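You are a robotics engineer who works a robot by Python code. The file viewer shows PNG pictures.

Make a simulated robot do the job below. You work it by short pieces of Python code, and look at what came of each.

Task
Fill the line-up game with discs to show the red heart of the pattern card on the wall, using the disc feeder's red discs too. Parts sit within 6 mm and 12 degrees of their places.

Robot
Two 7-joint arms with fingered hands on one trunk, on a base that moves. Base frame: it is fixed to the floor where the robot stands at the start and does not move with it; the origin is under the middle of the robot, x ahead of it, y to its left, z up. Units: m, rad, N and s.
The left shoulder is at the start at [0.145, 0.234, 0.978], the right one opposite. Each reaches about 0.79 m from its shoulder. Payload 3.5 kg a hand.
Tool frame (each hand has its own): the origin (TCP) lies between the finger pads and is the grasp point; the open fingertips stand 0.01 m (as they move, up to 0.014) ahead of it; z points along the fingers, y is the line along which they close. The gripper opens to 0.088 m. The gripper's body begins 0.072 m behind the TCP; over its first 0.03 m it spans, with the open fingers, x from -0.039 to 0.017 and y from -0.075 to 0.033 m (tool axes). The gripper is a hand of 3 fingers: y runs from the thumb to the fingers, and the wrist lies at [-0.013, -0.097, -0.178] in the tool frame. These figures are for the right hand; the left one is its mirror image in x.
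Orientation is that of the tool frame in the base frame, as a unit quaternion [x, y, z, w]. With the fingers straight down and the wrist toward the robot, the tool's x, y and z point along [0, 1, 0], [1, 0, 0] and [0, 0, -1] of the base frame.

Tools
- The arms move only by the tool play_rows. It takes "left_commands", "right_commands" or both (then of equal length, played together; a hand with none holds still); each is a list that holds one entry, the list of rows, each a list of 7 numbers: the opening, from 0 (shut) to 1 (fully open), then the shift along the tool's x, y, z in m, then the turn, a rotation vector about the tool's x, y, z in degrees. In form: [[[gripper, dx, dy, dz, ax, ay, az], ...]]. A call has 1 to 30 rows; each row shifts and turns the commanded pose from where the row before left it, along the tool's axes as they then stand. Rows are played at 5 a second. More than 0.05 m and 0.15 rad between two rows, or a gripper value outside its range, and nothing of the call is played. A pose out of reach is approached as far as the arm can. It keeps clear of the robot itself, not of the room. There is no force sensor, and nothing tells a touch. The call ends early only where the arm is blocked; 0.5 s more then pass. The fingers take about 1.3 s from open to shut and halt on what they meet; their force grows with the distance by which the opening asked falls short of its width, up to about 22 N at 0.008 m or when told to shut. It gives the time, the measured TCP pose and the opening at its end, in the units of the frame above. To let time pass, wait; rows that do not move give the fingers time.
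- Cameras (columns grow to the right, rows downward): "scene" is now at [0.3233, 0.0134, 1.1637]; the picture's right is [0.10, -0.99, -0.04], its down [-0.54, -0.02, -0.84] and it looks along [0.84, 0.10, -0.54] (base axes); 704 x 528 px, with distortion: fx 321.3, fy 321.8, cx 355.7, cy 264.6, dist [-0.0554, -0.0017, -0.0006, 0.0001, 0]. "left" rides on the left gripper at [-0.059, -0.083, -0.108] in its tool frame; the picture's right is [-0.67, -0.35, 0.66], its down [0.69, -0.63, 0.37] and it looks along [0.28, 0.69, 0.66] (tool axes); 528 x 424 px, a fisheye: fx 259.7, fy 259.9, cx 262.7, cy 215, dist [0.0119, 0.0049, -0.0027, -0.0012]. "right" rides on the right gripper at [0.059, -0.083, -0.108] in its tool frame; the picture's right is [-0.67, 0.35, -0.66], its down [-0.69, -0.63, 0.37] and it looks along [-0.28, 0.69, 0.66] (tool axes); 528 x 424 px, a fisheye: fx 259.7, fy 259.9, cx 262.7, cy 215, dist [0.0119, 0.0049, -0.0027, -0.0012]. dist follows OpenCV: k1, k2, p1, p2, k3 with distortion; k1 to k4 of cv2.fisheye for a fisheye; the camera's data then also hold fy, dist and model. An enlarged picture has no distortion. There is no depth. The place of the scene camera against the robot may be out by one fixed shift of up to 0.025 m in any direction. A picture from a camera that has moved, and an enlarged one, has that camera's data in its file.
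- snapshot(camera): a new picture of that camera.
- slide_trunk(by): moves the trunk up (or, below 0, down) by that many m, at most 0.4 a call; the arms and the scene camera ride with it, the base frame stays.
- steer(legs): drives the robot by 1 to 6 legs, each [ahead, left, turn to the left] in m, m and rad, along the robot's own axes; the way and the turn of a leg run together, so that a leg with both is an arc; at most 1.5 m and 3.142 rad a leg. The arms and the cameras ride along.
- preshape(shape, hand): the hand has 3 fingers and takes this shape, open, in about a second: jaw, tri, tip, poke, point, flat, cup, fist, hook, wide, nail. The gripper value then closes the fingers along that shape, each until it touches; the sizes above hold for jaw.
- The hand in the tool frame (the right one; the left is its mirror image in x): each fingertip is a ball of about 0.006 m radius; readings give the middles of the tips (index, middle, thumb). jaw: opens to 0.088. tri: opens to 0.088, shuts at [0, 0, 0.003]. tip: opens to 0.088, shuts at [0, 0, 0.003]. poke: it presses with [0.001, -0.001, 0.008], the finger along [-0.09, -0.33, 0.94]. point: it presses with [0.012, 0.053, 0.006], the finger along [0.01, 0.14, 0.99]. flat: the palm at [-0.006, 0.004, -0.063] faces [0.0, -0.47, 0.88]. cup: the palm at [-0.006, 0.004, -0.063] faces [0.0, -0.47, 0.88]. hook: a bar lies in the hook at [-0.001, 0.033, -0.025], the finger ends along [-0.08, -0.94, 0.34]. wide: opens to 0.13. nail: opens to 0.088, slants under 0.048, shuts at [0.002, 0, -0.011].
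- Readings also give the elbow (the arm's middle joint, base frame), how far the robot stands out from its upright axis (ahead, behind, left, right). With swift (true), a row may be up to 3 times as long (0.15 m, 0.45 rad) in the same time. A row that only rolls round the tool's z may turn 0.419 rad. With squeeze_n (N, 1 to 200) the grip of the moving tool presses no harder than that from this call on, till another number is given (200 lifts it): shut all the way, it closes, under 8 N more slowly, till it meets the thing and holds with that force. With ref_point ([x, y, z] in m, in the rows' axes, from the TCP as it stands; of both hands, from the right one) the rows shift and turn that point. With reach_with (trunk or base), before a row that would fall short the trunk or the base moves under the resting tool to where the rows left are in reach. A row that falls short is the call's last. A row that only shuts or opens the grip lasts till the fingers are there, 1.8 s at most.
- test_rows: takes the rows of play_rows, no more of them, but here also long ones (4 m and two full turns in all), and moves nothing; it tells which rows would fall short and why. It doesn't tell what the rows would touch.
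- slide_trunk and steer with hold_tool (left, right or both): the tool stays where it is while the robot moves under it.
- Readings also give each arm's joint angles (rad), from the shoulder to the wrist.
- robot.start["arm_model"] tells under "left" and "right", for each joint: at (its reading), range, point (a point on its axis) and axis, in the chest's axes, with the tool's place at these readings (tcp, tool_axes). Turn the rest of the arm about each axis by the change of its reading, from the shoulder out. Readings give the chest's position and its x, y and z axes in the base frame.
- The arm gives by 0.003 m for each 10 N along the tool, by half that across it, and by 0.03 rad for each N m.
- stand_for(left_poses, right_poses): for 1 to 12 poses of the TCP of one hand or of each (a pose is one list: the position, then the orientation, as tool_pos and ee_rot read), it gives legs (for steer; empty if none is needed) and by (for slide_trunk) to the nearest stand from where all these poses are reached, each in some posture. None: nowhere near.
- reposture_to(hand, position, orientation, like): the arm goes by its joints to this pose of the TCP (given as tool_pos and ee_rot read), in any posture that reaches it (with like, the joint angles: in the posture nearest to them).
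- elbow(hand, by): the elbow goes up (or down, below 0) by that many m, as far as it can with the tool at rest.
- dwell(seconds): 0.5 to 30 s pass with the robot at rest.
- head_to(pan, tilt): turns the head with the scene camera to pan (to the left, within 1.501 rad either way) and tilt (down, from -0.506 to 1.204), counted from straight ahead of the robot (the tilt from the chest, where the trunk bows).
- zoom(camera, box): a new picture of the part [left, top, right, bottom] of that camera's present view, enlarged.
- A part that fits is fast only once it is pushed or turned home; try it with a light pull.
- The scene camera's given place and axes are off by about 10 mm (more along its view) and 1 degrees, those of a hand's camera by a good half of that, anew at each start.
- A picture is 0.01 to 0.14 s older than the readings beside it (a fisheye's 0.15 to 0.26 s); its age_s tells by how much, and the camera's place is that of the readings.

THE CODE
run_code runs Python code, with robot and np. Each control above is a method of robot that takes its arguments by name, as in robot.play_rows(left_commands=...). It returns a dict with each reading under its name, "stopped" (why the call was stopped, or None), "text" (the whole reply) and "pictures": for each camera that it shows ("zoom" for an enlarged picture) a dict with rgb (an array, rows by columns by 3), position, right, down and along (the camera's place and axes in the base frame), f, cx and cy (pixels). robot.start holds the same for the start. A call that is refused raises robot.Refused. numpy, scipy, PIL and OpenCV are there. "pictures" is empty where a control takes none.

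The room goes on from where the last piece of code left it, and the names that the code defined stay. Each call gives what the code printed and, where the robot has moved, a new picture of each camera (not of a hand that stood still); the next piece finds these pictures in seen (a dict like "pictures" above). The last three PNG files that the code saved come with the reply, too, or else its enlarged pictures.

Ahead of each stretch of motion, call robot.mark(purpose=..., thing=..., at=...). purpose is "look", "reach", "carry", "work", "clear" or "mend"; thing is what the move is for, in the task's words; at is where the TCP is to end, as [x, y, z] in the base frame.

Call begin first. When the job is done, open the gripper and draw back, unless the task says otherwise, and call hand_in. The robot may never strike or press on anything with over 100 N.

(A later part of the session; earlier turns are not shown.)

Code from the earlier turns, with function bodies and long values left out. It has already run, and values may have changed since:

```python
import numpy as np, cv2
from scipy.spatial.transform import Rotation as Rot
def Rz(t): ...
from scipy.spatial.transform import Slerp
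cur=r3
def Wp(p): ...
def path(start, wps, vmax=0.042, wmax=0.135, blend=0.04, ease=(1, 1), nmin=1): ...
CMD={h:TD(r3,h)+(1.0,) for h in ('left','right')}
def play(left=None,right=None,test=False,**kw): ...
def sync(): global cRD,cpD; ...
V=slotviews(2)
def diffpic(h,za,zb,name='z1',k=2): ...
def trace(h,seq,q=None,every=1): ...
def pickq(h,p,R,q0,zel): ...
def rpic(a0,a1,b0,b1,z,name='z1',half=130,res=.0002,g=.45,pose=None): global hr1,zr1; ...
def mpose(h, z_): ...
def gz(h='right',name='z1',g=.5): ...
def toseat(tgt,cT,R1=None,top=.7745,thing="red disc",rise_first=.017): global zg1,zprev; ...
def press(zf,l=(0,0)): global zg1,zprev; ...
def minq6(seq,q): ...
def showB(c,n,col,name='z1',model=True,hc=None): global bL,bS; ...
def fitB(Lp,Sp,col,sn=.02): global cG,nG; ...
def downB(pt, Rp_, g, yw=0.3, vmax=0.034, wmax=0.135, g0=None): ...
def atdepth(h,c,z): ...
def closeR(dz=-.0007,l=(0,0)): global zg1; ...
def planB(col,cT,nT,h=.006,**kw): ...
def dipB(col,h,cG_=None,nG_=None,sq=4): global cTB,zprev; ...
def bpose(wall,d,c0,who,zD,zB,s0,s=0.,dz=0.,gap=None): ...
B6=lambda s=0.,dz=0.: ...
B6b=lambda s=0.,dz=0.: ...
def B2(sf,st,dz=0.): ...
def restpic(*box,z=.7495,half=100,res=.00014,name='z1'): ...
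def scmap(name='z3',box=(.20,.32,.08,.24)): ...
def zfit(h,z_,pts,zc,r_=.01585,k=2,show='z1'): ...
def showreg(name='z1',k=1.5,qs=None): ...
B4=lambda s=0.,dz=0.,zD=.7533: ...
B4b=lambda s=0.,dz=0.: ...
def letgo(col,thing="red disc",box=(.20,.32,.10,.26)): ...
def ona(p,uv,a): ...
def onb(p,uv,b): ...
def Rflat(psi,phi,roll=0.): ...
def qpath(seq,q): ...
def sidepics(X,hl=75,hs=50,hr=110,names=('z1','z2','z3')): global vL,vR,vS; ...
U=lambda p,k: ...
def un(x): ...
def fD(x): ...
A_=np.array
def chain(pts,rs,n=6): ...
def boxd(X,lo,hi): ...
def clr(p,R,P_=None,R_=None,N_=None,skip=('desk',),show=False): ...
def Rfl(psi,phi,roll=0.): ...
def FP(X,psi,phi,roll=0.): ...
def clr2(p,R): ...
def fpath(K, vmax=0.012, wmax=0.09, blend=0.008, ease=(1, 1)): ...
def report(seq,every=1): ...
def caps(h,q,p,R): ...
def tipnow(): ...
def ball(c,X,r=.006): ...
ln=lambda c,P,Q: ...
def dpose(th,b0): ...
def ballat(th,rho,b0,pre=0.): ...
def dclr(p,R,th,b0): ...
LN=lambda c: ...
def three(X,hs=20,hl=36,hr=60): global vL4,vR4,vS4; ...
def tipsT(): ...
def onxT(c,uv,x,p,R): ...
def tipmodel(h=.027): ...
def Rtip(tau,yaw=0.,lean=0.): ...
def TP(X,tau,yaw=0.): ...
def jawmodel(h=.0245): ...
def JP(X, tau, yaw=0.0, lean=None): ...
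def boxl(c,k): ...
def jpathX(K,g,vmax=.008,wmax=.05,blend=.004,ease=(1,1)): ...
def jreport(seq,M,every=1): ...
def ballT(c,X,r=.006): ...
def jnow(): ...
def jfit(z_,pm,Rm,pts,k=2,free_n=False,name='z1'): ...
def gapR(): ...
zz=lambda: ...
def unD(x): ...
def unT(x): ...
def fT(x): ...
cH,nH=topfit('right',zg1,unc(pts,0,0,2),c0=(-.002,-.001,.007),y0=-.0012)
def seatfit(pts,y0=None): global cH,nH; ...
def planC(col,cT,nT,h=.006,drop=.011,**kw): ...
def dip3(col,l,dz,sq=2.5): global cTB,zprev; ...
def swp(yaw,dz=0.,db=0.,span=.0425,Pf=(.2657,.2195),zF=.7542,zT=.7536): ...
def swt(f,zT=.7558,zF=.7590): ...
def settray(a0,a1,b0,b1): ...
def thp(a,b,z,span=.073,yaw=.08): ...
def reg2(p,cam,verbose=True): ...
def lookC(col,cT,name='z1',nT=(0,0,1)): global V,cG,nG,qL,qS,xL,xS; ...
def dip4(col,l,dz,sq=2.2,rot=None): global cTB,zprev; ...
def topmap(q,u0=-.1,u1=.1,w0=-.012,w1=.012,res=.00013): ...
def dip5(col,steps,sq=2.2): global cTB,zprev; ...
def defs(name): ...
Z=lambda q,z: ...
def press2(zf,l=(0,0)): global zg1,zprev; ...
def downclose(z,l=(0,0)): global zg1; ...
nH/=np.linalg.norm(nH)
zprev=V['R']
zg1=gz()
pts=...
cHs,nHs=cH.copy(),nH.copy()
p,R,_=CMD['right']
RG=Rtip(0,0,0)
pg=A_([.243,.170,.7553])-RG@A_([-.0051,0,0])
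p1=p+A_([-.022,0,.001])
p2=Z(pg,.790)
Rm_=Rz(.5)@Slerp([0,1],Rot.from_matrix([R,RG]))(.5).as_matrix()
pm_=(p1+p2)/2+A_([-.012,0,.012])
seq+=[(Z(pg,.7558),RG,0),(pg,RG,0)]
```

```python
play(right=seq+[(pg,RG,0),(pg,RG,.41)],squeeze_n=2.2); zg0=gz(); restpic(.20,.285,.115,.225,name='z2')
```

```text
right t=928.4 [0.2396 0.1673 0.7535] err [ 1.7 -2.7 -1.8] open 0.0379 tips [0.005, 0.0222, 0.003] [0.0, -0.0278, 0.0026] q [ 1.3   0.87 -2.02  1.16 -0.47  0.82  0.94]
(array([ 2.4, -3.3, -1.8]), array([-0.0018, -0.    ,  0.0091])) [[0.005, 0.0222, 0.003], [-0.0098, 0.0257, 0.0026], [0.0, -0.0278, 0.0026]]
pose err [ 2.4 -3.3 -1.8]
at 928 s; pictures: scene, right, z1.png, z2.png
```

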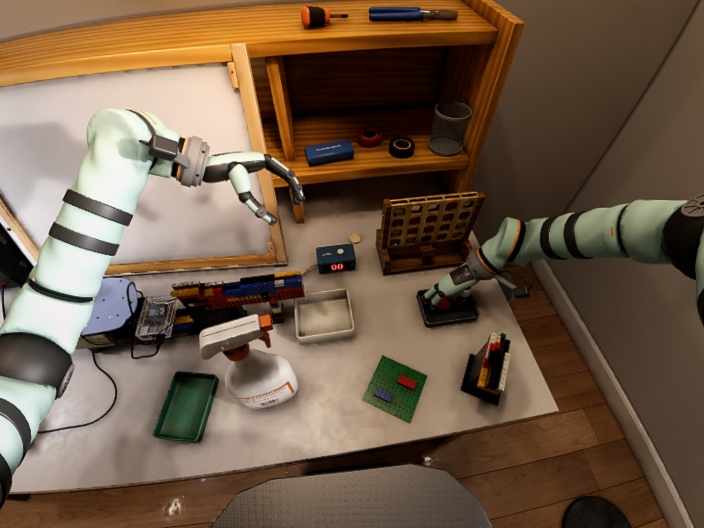

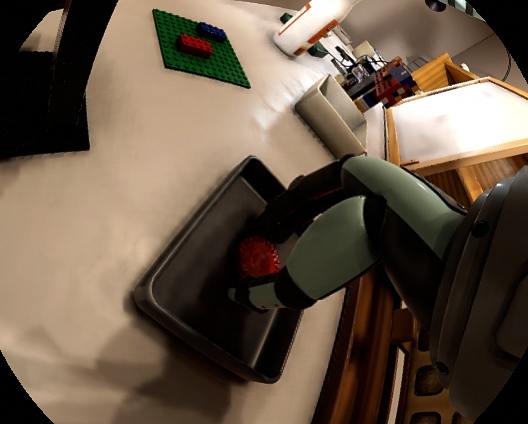

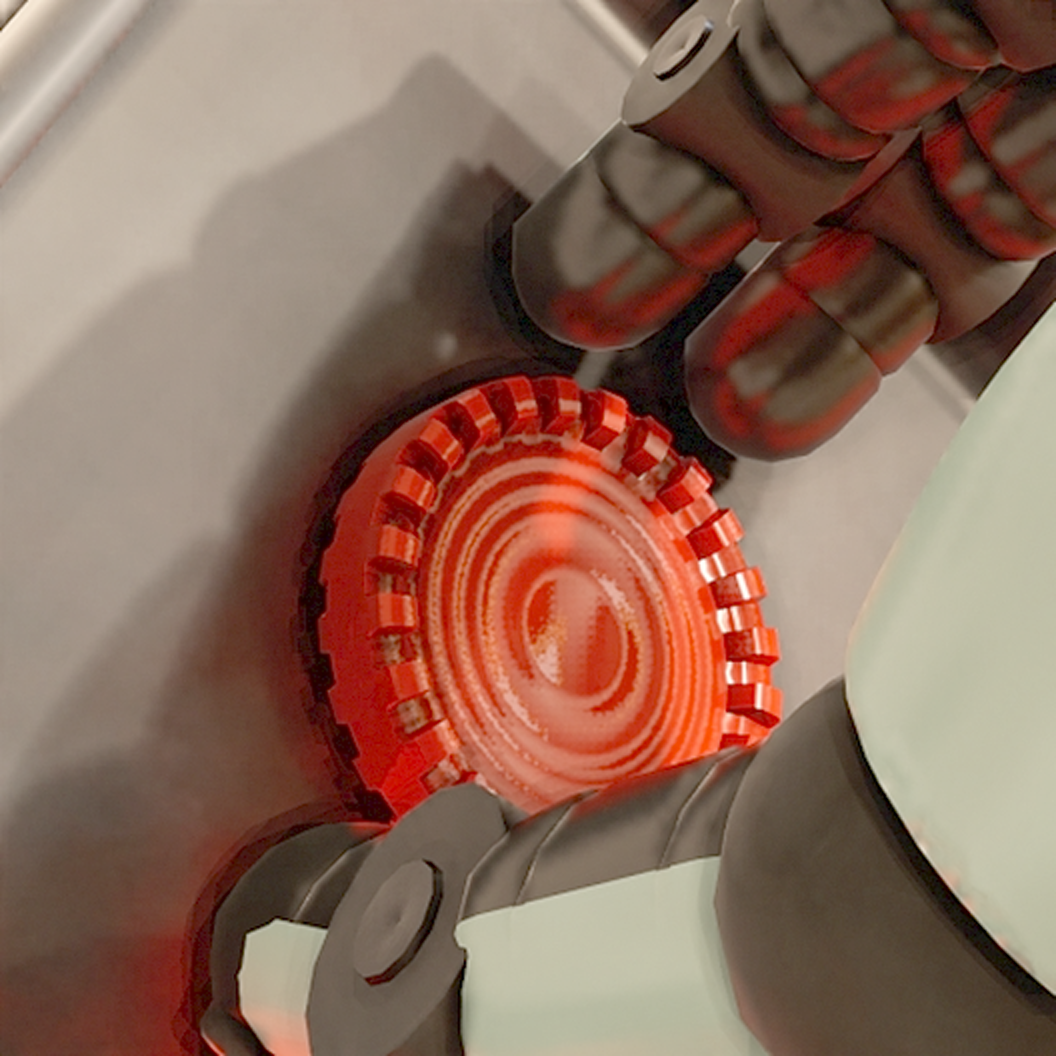

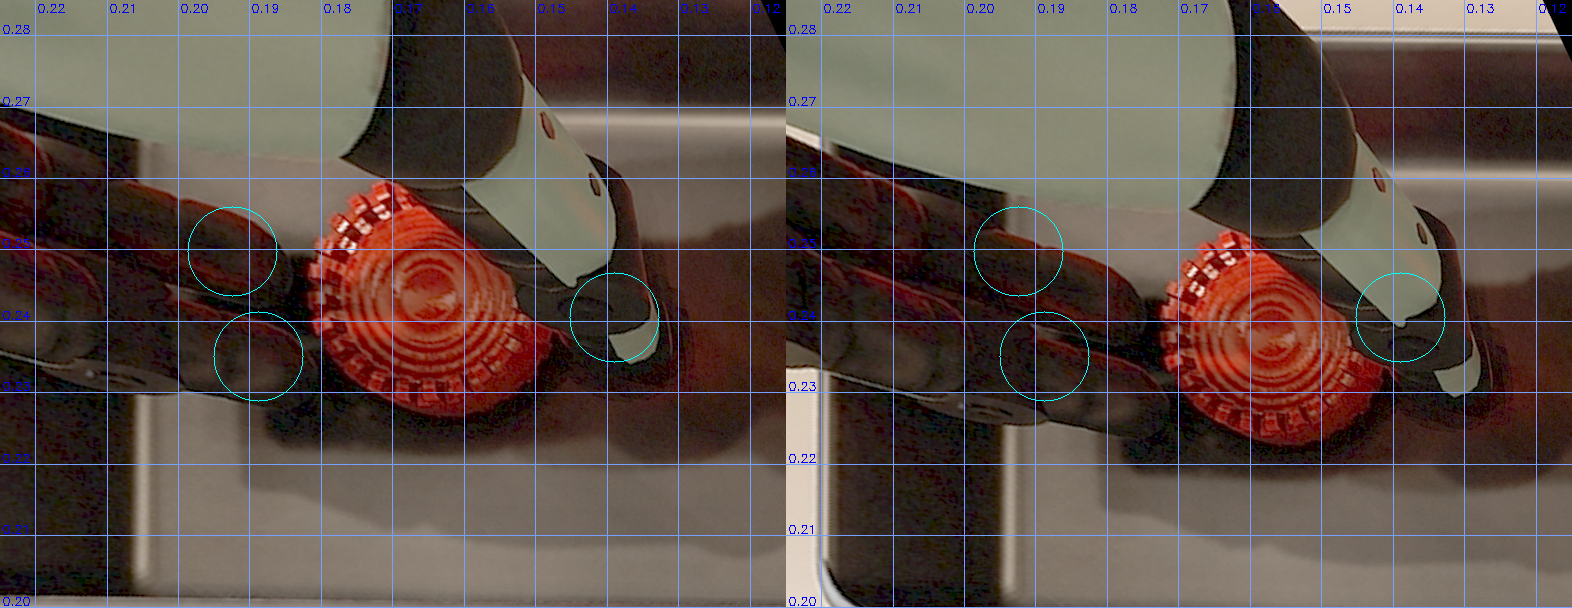

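```python
import inspect, linecache
sync(); zg0=gz(); print(CMD['right'][0], cur['right_tool_pos'] if 'right_tool_pos' in cur else list(cur.keys()))
scmap('z2',(.18,.32,.09,.25))
```

```text
(array([ 2.4, -3.3, -1.8]), array([-0.0018, -0.    ,  0.0091])) [[0.005, 0.0222, 0.003], [-0.0098, 0.0257, 0.0026], [0.0, -0.0278, 0.0026]]
[0.2379 0.17   0.7553] [1.3373, -0.5061, 0.7535]
at 928 s; pictures: z1.png, z2.png
```

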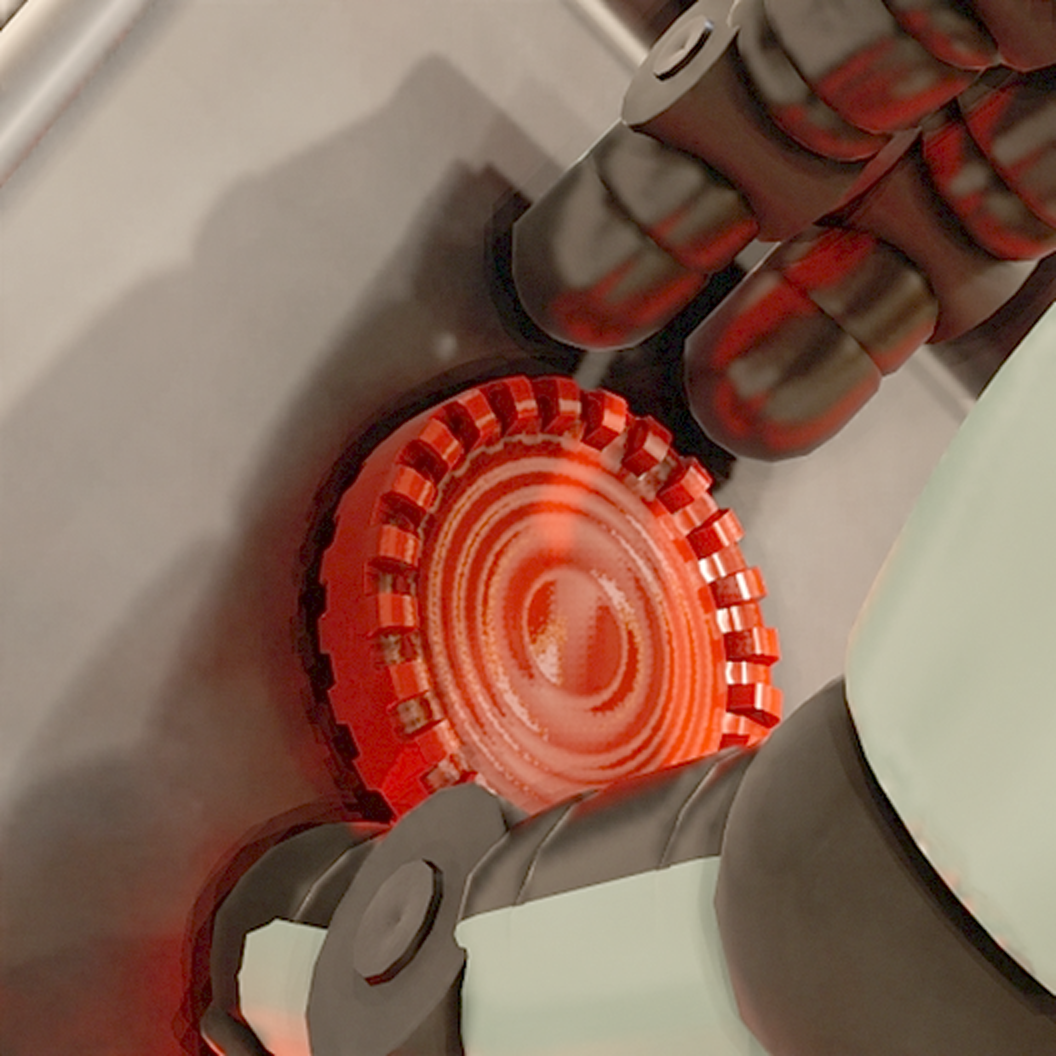

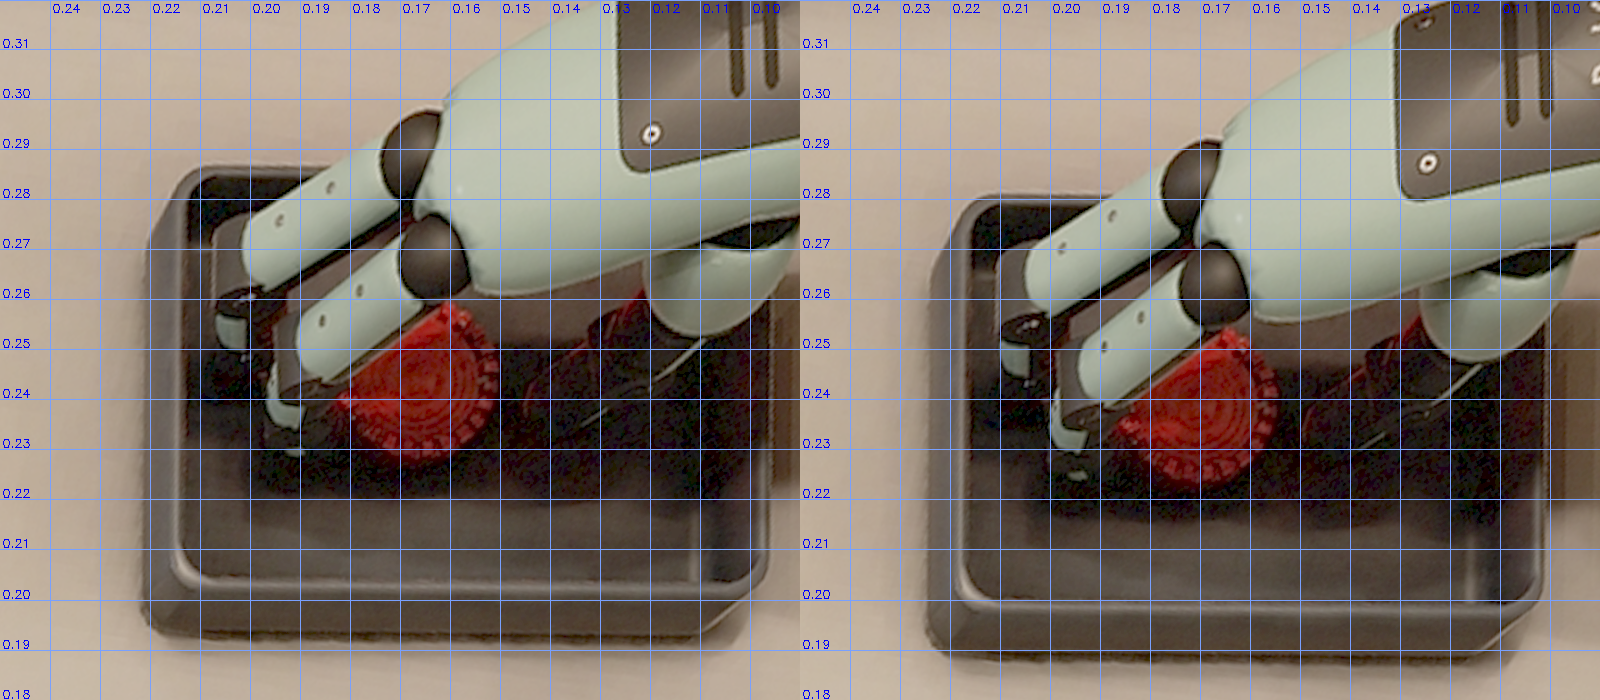

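```python
c=zfit('right',zg0,[(378,610),(381,548),(394,490),(420,447),(458,412),(600,393),(660,425),(705,470),(738,520),(763,580),(777,640),(780,700)],.7467)
ks=sorted([k for k in linecache.cache if k.startswith('code') and k[4:].isdigit()],key=lambda k:int(k[4:]))
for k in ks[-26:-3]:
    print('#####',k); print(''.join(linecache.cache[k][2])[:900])
```

```text
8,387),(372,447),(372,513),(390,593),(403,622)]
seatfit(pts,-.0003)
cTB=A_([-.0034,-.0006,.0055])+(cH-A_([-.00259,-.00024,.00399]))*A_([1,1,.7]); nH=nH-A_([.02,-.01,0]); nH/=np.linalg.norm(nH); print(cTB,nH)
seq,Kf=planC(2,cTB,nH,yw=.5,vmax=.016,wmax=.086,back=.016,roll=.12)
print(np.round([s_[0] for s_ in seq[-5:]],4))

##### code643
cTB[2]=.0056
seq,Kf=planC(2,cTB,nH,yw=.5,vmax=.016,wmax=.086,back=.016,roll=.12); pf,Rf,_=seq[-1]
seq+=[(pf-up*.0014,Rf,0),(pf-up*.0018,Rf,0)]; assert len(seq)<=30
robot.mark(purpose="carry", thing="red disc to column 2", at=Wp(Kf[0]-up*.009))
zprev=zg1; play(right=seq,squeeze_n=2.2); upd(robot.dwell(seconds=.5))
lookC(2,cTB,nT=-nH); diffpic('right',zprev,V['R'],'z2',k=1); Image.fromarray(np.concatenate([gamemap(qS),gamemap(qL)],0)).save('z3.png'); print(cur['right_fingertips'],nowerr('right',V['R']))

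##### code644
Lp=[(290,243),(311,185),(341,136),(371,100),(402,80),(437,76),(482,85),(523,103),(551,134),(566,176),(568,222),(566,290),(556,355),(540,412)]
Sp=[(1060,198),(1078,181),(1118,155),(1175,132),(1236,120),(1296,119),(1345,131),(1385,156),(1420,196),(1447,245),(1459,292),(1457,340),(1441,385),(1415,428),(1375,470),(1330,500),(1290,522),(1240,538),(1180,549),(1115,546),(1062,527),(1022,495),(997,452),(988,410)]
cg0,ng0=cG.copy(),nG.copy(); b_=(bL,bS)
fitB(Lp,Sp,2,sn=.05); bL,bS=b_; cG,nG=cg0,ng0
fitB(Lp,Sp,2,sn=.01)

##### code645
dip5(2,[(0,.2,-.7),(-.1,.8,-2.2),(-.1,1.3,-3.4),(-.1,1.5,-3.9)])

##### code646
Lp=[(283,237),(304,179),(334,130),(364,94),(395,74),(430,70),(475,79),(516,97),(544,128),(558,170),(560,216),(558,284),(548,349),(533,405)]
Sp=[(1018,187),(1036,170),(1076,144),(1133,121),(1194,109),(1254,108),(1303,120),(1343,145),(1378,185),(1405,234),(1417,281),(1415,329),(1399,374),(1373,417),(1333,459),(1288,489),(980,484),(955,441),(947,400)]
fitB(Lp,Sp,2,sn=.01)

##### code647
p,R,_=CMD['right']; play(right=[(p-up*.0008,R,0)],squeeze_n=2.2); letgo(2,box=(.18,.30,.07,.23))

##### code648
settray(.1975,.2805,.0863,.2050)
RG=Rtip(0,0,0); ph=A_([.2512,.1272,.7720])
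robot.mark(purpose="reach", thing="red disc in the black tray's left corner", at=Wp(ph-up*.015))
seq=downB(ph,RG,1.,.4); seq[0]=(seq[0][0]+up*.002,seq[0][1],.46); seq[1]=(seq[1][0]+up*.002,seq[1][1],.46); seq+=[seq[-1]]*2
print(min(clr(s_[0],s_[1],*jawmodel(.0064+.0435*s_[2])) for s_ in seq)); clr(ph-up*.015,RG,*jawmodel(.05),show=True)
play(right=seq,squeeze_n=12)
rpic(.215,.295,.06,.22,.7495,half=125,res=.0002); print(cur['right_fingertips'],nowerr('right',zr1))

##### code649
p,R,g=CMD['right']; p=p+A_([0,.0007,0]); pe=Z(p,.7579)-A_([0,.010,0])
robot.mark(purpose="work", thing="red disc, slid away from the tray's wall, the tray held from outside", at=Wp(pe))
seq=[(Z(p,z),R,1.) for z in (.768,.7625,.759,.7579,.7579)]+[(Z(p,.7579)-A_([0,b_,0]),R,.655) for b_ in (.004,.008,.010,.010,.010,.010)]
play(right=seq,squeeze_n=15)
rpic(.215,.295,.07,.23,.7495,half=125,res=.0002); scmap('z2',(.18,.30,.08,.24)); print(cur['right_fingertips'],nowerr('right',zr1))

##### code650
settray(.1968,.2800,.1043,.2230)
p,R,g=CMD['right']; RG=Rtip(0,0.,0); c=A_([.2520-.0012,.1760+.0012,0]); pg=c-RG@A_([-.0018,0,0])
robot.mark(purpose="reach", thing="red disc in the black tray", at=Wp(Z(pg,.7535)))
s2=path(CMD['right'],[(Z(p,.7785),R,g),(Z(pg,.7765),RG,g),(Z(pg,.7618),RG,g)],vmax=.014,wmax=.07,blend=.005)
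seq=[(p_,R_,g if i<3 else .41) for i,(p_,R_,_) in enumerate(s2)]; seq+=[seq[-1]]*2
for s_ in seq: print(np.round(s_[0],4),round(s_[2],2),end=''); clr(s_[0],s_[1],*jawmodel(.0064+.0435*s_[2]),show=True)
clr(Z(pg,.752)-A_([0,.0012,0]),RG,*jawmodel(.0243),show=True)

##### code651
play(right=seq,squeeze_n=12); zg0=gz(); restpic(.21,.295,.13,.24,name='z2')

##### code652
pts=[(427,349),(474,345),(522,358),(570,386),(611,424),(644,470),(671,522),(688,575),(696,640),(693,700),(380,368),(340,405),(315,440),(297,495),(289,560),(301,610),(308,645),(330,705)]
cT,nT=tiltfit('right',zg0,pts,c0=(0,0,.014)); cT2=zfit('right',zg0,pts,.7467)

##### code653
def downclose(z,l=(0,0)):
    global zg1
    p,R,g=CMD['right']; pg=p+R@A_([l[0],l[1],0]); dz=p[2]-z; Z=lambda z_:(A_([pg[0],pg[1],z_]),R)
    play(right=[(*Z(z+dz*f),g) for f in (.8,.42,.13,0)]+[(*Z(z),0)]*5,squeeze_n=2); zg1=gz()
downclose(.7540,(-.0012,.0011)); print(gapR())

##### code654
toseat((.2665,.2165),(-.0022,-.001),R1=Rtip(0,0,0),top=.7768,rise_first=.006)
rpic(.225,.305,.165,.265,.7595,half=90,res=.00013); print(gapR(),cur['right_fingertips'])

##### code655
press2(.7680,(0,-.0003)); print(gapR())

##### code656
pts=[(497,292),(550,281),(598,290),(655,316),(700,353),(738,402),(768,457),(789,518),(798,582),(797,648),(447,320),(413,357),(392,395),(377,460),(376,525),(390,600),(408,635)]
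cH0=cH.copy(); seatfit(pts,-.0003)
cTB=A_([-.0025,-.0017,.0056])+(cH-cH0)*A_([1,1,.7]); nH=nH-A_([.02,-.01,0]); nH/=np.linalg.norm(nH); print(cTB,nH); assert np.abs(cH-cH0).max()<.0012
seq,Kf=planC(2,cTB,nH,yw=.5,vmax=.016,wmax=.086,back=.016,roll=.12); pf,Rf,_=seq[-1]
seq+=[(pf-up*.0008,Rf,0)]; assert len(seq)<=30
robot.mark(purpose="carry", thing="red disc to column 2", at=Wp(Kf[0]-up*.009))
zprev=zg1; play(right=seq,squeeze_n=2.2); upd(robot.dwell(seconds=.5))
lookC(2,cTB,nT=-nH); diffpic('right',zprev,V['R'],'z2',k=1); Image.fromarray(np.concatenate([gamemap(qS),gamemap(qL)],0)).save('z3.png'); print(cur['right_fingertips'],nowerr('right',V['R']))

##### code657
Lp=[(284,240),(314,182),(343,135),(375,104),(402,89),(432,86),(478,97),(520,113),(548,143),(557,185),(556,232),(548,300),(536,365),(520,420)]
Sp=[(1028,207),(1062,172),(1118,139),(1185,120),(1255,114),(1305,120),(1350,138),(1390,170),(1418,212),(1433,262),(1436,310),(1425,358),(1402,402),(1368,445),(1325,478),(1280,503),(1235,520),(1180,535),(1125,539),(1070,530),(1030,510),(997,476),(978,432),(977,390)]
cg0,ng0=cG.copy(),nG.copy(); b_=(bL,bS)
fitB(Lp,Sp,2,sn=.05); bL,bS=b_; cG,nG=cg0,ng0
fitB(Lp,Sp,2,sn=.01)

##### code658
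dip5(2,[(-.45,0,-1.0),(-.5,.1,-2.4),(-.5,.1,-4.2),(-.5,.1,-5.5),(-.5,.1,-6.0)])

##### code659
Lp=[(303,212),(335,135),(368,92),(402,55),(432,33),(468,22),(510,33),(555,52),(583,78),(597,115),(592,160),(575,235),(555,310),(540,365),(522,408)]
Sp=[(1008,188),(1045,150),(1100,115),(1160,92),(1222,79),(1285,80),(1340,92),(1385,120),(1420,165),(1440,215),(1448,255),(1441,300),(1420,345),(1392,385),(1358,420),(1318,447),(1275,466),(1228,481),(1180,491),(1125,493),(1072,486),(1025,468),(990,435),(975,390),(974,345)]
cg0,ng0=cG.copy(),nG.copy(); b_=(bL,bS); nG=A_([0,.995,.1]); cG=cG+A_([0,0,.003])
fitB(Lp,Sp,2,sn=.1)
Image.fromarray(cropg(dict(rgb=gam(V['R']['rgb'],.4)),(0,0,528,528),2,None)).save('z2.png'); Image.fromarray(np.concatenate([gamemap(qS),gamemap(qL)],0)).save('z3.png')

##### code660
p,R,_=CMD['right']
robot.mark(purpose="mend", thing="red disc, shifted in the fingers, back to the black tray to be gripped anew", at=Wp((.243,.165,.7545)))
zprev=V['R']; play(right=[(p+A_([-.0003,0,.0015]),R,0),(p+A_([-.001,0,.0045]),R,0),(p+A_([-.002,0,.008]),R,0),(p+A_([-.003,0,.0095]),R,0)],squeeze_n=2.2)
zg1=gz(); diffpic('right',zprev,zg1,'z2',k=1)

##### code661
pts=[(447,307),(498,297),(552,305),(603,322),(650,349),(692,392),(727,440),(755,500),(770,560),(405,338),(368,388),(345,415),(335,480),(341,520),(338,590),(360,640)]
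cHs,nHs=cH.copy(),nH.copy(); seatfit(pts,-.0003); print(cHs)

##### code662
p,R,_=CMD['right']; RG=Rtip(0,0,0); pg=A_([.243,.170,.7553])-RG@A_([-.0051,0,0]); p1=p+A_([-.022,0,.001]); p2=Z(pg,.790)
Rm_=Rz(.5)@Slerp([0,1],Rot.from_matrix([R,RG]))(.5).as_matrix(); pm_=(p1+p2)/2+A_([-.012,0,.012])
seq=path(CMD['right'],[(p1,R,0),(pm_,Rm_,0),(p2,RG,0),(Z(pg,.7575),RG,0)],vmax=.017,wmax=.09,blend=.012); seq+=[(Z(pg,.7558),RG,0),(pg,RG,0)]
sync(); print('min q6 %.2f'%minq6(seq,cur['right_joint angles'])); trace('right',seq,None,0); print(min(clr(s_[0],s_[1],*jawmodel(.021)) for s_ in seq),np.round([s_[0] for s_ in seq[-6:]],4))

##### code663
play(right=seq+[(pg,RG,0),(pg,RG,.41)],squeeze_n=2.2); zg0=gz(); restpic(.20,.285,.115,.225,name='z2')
at 928 s; pictures: z1.png
```

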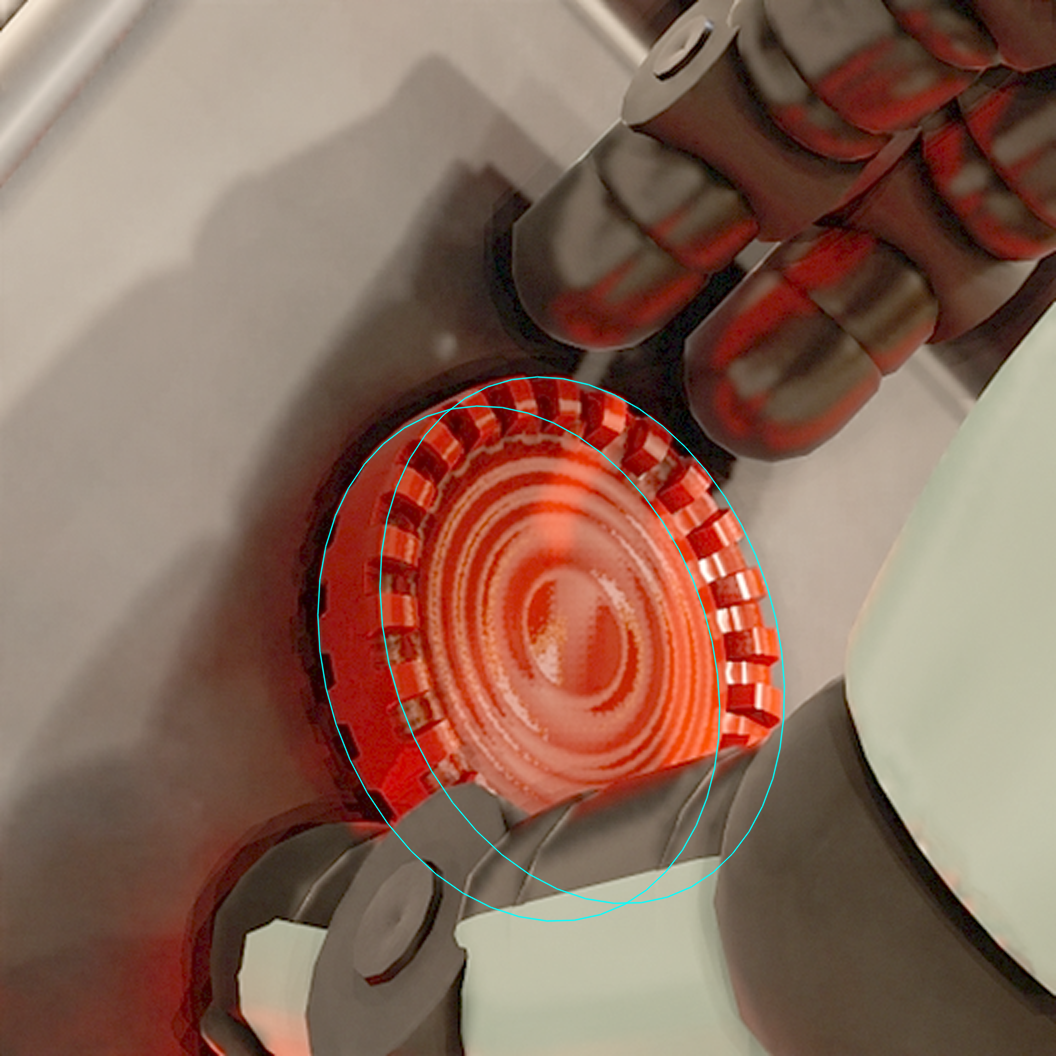

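```python
print(c); print(CMD['right'][1].round(3)); print(mpose('right',zg0)[0])
```

```text
[-0.0053  0.0004  0.0081]
[[-1.  0.  0.]
 [ 0.  1.  0.]
 [ 0.  0. -1.]]
[0.2399 0.167  0.7535]
at 928 s; pictures: none, as the robot has not moved
```

```python
p,R,g=CMD['right']
robot.mark(purpose="reach", thing="red disc in the black tray", at=Wp((.2435,.167,.7535)))
play(right=[(p+A_([.003,-.0003,0]),R,g),(p+A_([.005,-.0005,-.0003]),R,g),(p+A_([.005,-.0005,-.0005]),R,g),(p+A_([.005,-.0005,-.0005]),R,g)],squeeze_n=2); zg0=gz(); print(mpose('right',zg0)[0])
```

```text
right t=929.3 [0.2438 0.1673 0.7543] err [ 0.9 -2.2 -0.5] open 0.037 tips [0.0049, 0.024, 0.0034] [0.0001, -0.026, 0.0028] q [ 1.29  0.86 -2.01  1.13 -0.47  0.85  0.94]
(array([ 3.7, -2.2, -1.6]), array([-0.002 , -0.0013,  0.0075])) [[0.0049, 0.024, 0.0034], [-0.0092, 0.024, 0.0037], [0.0001, -0.026, 0.0028]]
[0.2452 0.1673 0.7538]
at 929 s; pictures: scene, right, z1.png
```

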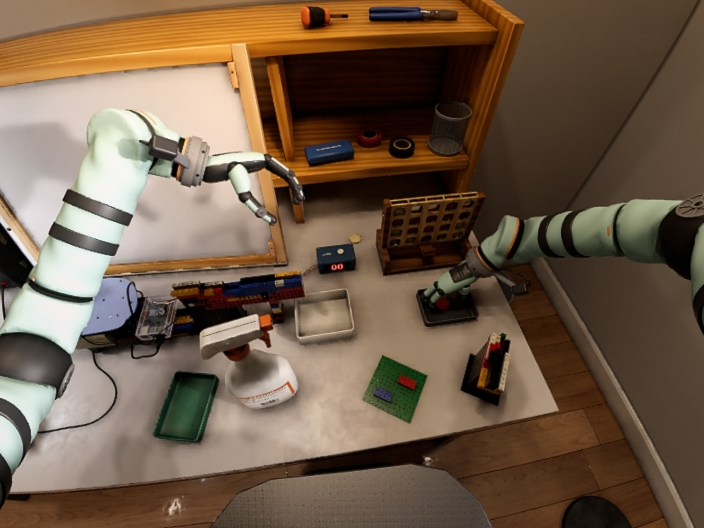

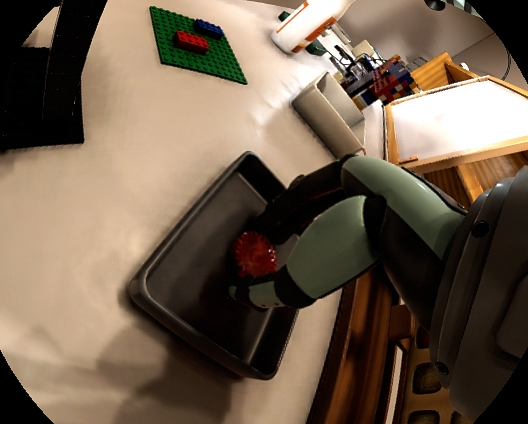

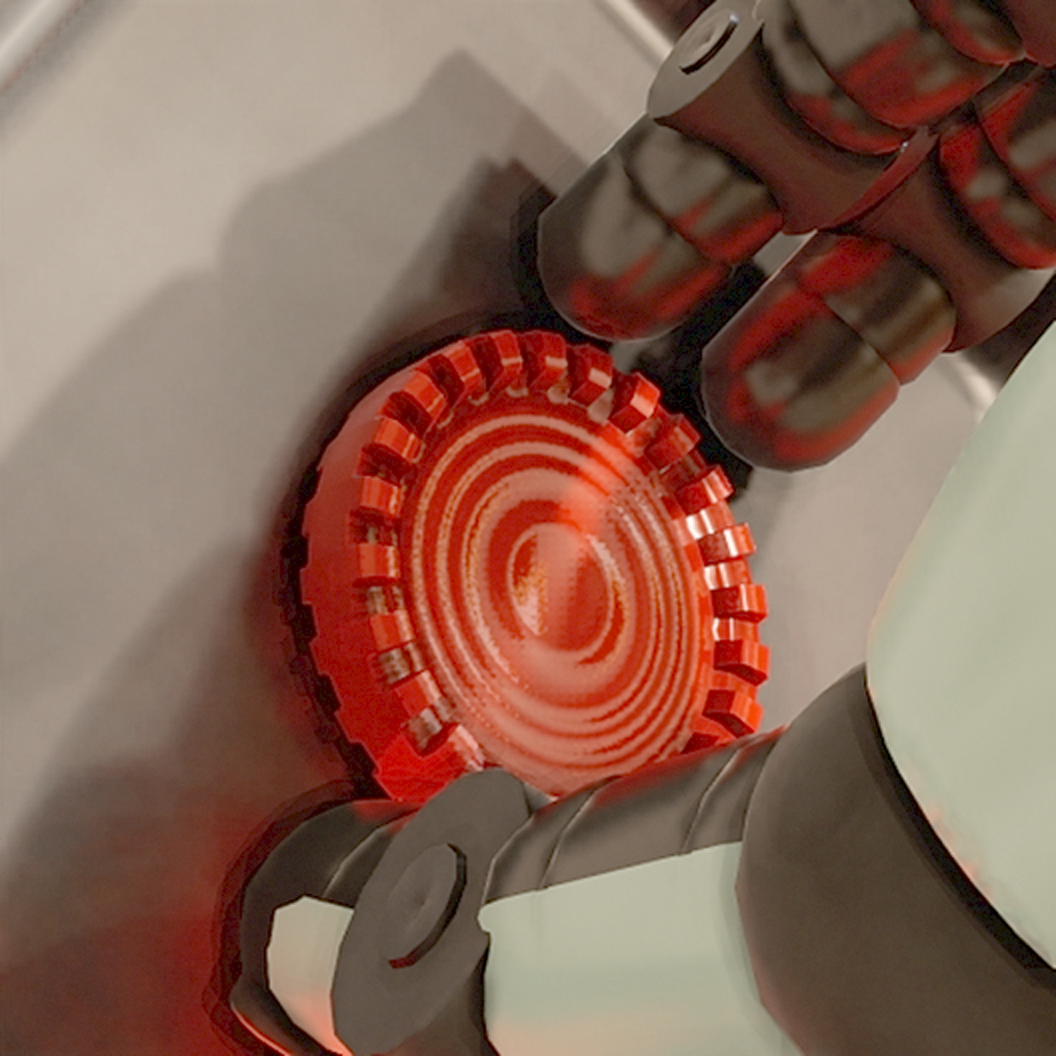

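```python
c=zfit('right',zg0,[(362,565),(366,500),(381,440),(408,395),(448,358),(490,338),(558,333),(608,350),(652,382),(695,425),(728,478),(752,535),(766,595),(769,660),(762,715)],.7467)
```

```text
fixed-depth fit [-1.92  1.5   8.36] rms 1.05 desk [0.2471 0.1688 0.7454]
at 929 s; pictures: z1.png
```

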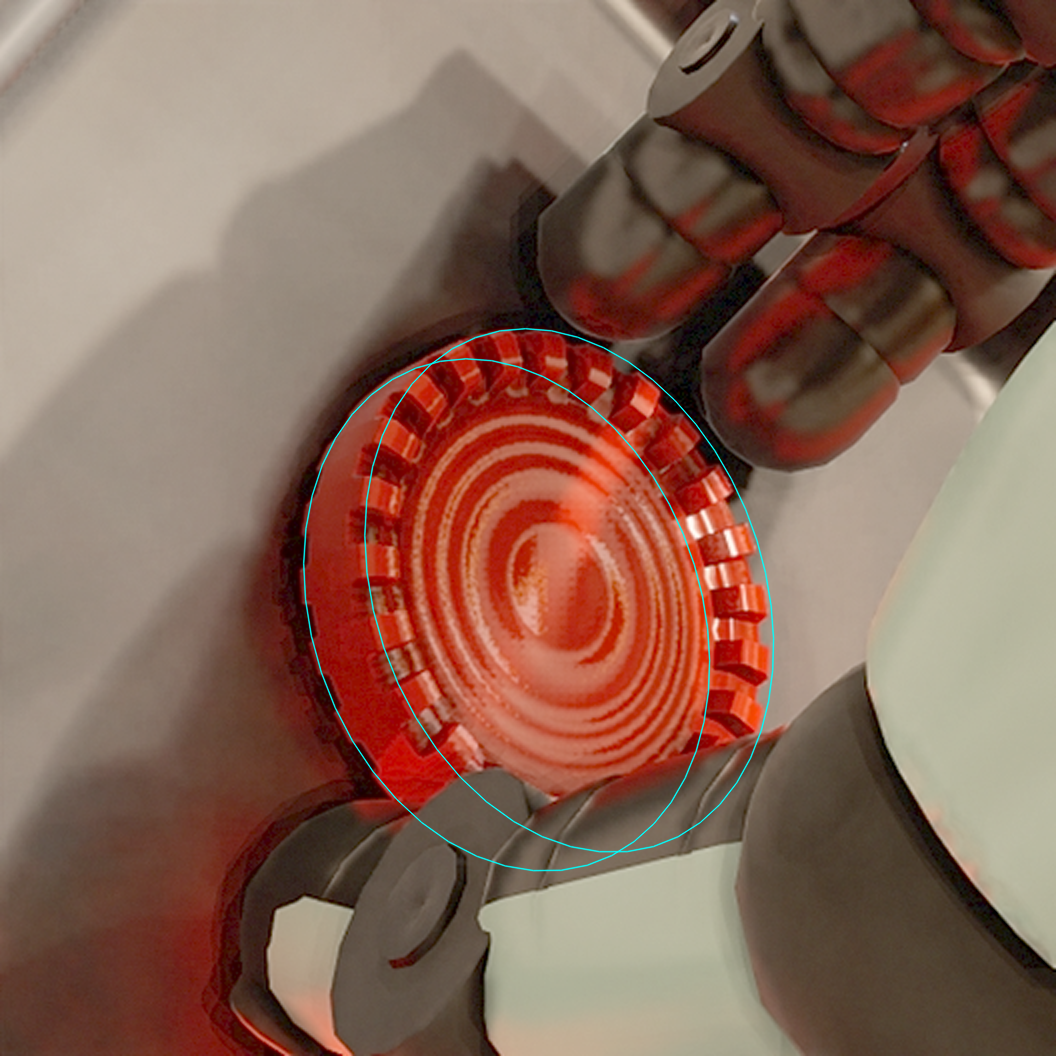

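```python
p,R,g=CMD['right']; pg=Z(p+A_([0,.0010,0]),.7538)
play(right=[(pg,R,g),(pg,R,g)]+[(pg,R,0)]*5,squeeze_n=2); zg1=gz(); print(gapR())
```

```text
right t=931.3 [0.2433 0.1682 0.7545] err [ 0.4 -2.3  0.7] open 0.0276 tips [0.0049, 0.0181, 0.0029] [-0.0005, -0.0222, 0.0019] q [ 1.29  0.86 -2.01  1.13 -0.47  0.84  0.94]
(array([ 2.5, -2.3, -0.5]), array([0.    , 0.0005, 0.0089])) [[0.0049, 0.0181, 0.0029], [-0.0097, 0.0187, 0.0036], [-0.0005, -0.0222, 0.0019]]
0.0403
at 931 s; pictures: scene, right, z1.png
```

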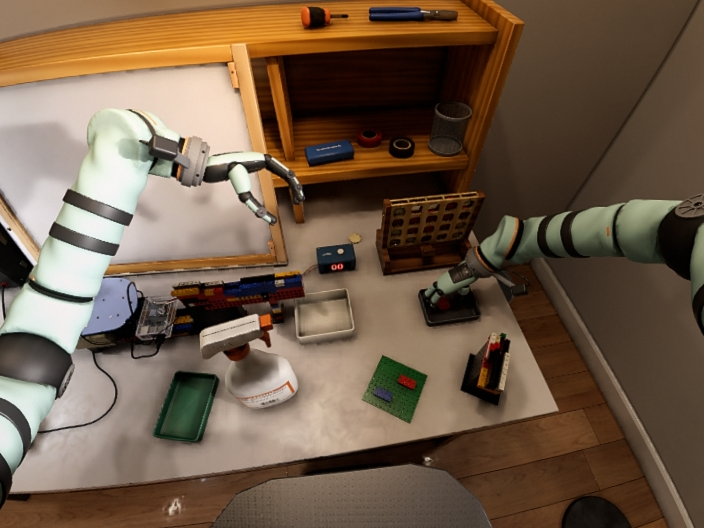

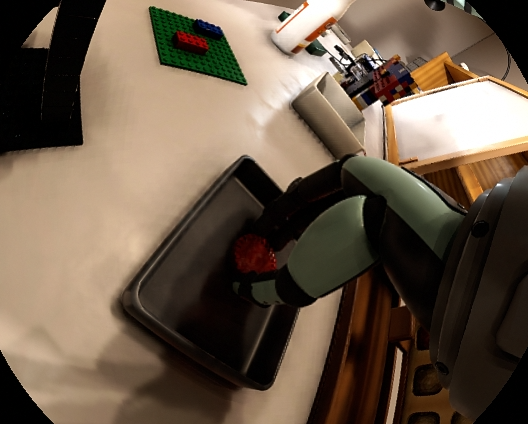

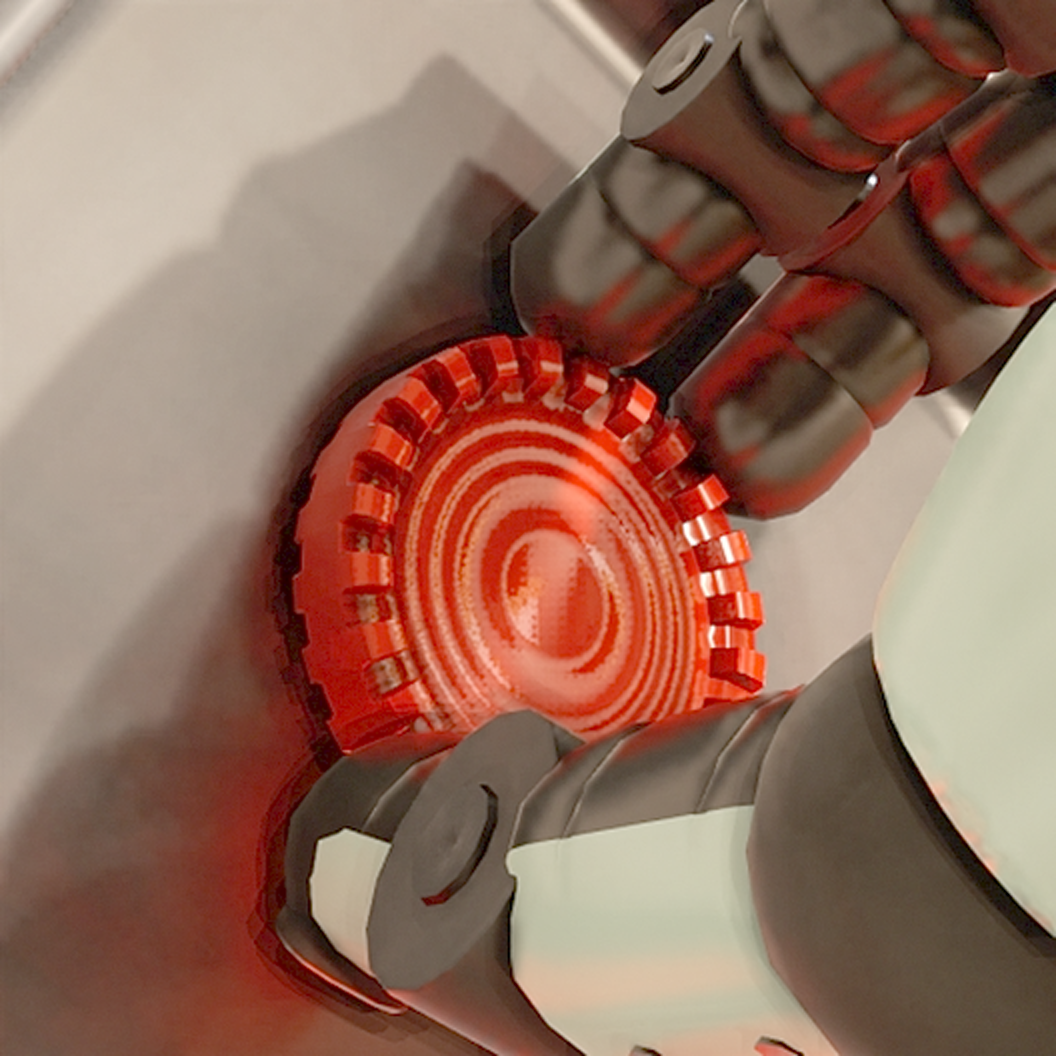

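```python
toseat((.2665,.2165),(-.0022,-.001),R1=Rtip(0,0,0),top=.7768,rise_first=.006)
rpic(.225,.305,.165,.265,.7595,half=90,res=.00013); print(gapR(),cur['right_fingertips'])
```

```text
[[0.2429, 0.1705, 0.7553], [0.2429, 0.1705, 0.7578], [0.2436, 0.1719, 0.7624], [0.2449, 0.1749, 0.7712], [0.2477, 0.1811, 0.7754], [0.2517, 0.1897, 0.7758], [0.2556, 0.1985, 0.7761], [0.2596, 0.2072, 0.7764], [0.2631, 0.2148, 0.7767], [0.2643, 0.2175, 0.7768]]
right 10 rows lego 0.031 margin 0.53 dq 0.04 err 0.0001 [ 1.38  0.79 -2.03  1.18 -0.46  0.78  1.08] elbow [0.09 0.05 1.16]
right t=933.7 [0.2658 0.2161 0.7747] err [ 1.5 -1.4 -2.1] open 0.0267 tips [0.0049, 0.0193, 0.0039] [0.0004, -0.0219, 0.0033] q [ 1.37  0.78 -2.03  1.14 -0.47  0.81  1.06]
pose err [ 2.  -1.3 -2.3]
0.0412 [[0.0049, 0.0193, 0.0039], [-0.0095, 0.0185, 0.0044], [0.0004, -0.0219, 0.0033]]
at 934 s; pictures: scene, right, z2.png, z1.png
```

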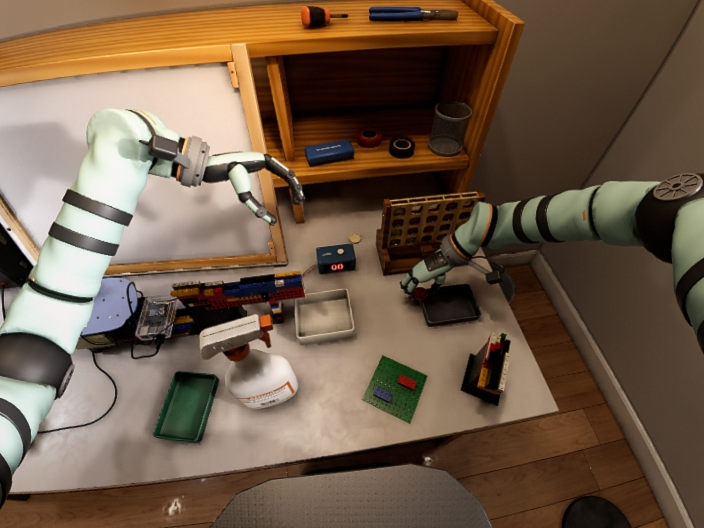

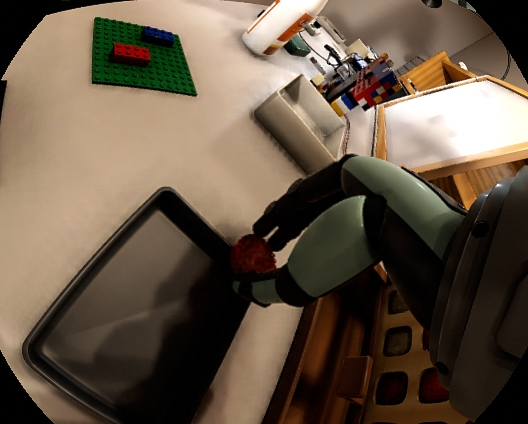

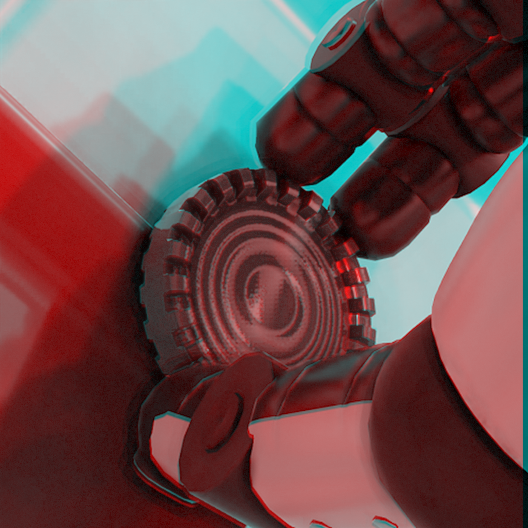

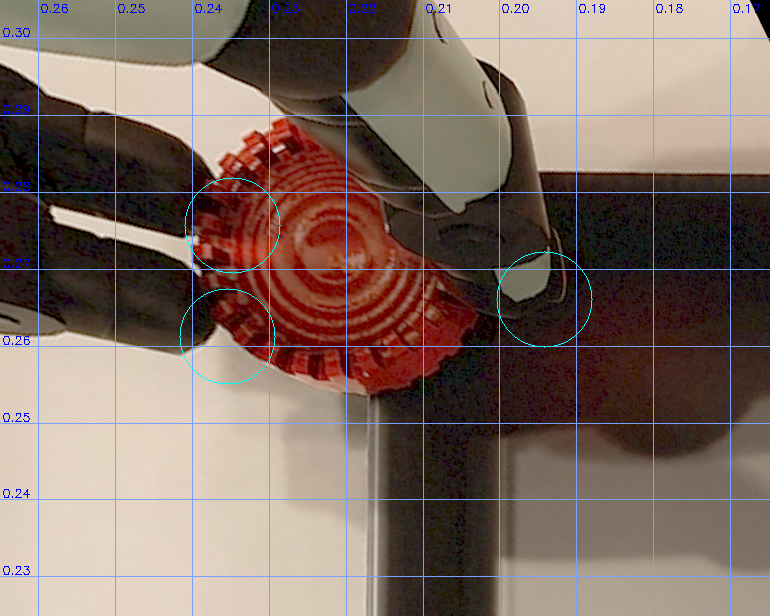

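```python
press2(.7680,(0,-.0003)); print(gapR())
```

```text
right t=935.2 [0.2661 0.216  0.7685] err [ 1.8 -1.2  0.5] open 0.0293 tips [0.0066, 0.0173, 0.0032] [-0.0002, -0.0224, 0.0017] q [ 1.36  0.76 -2.02  1.12 -0.47  0.81  1.05]
(array([ 1.4, -0.8, -1.7]), array([-0.0009,  0.0002,  0.0105])) [[0.0066, 0.0173, 0.0032], [-0.0099, 0.0181, 0.0028], [-0.0002, -0.0224, 0.0017]]
0.0397
at 935 s; pictures: scene, right, z1.png, z2.png
```

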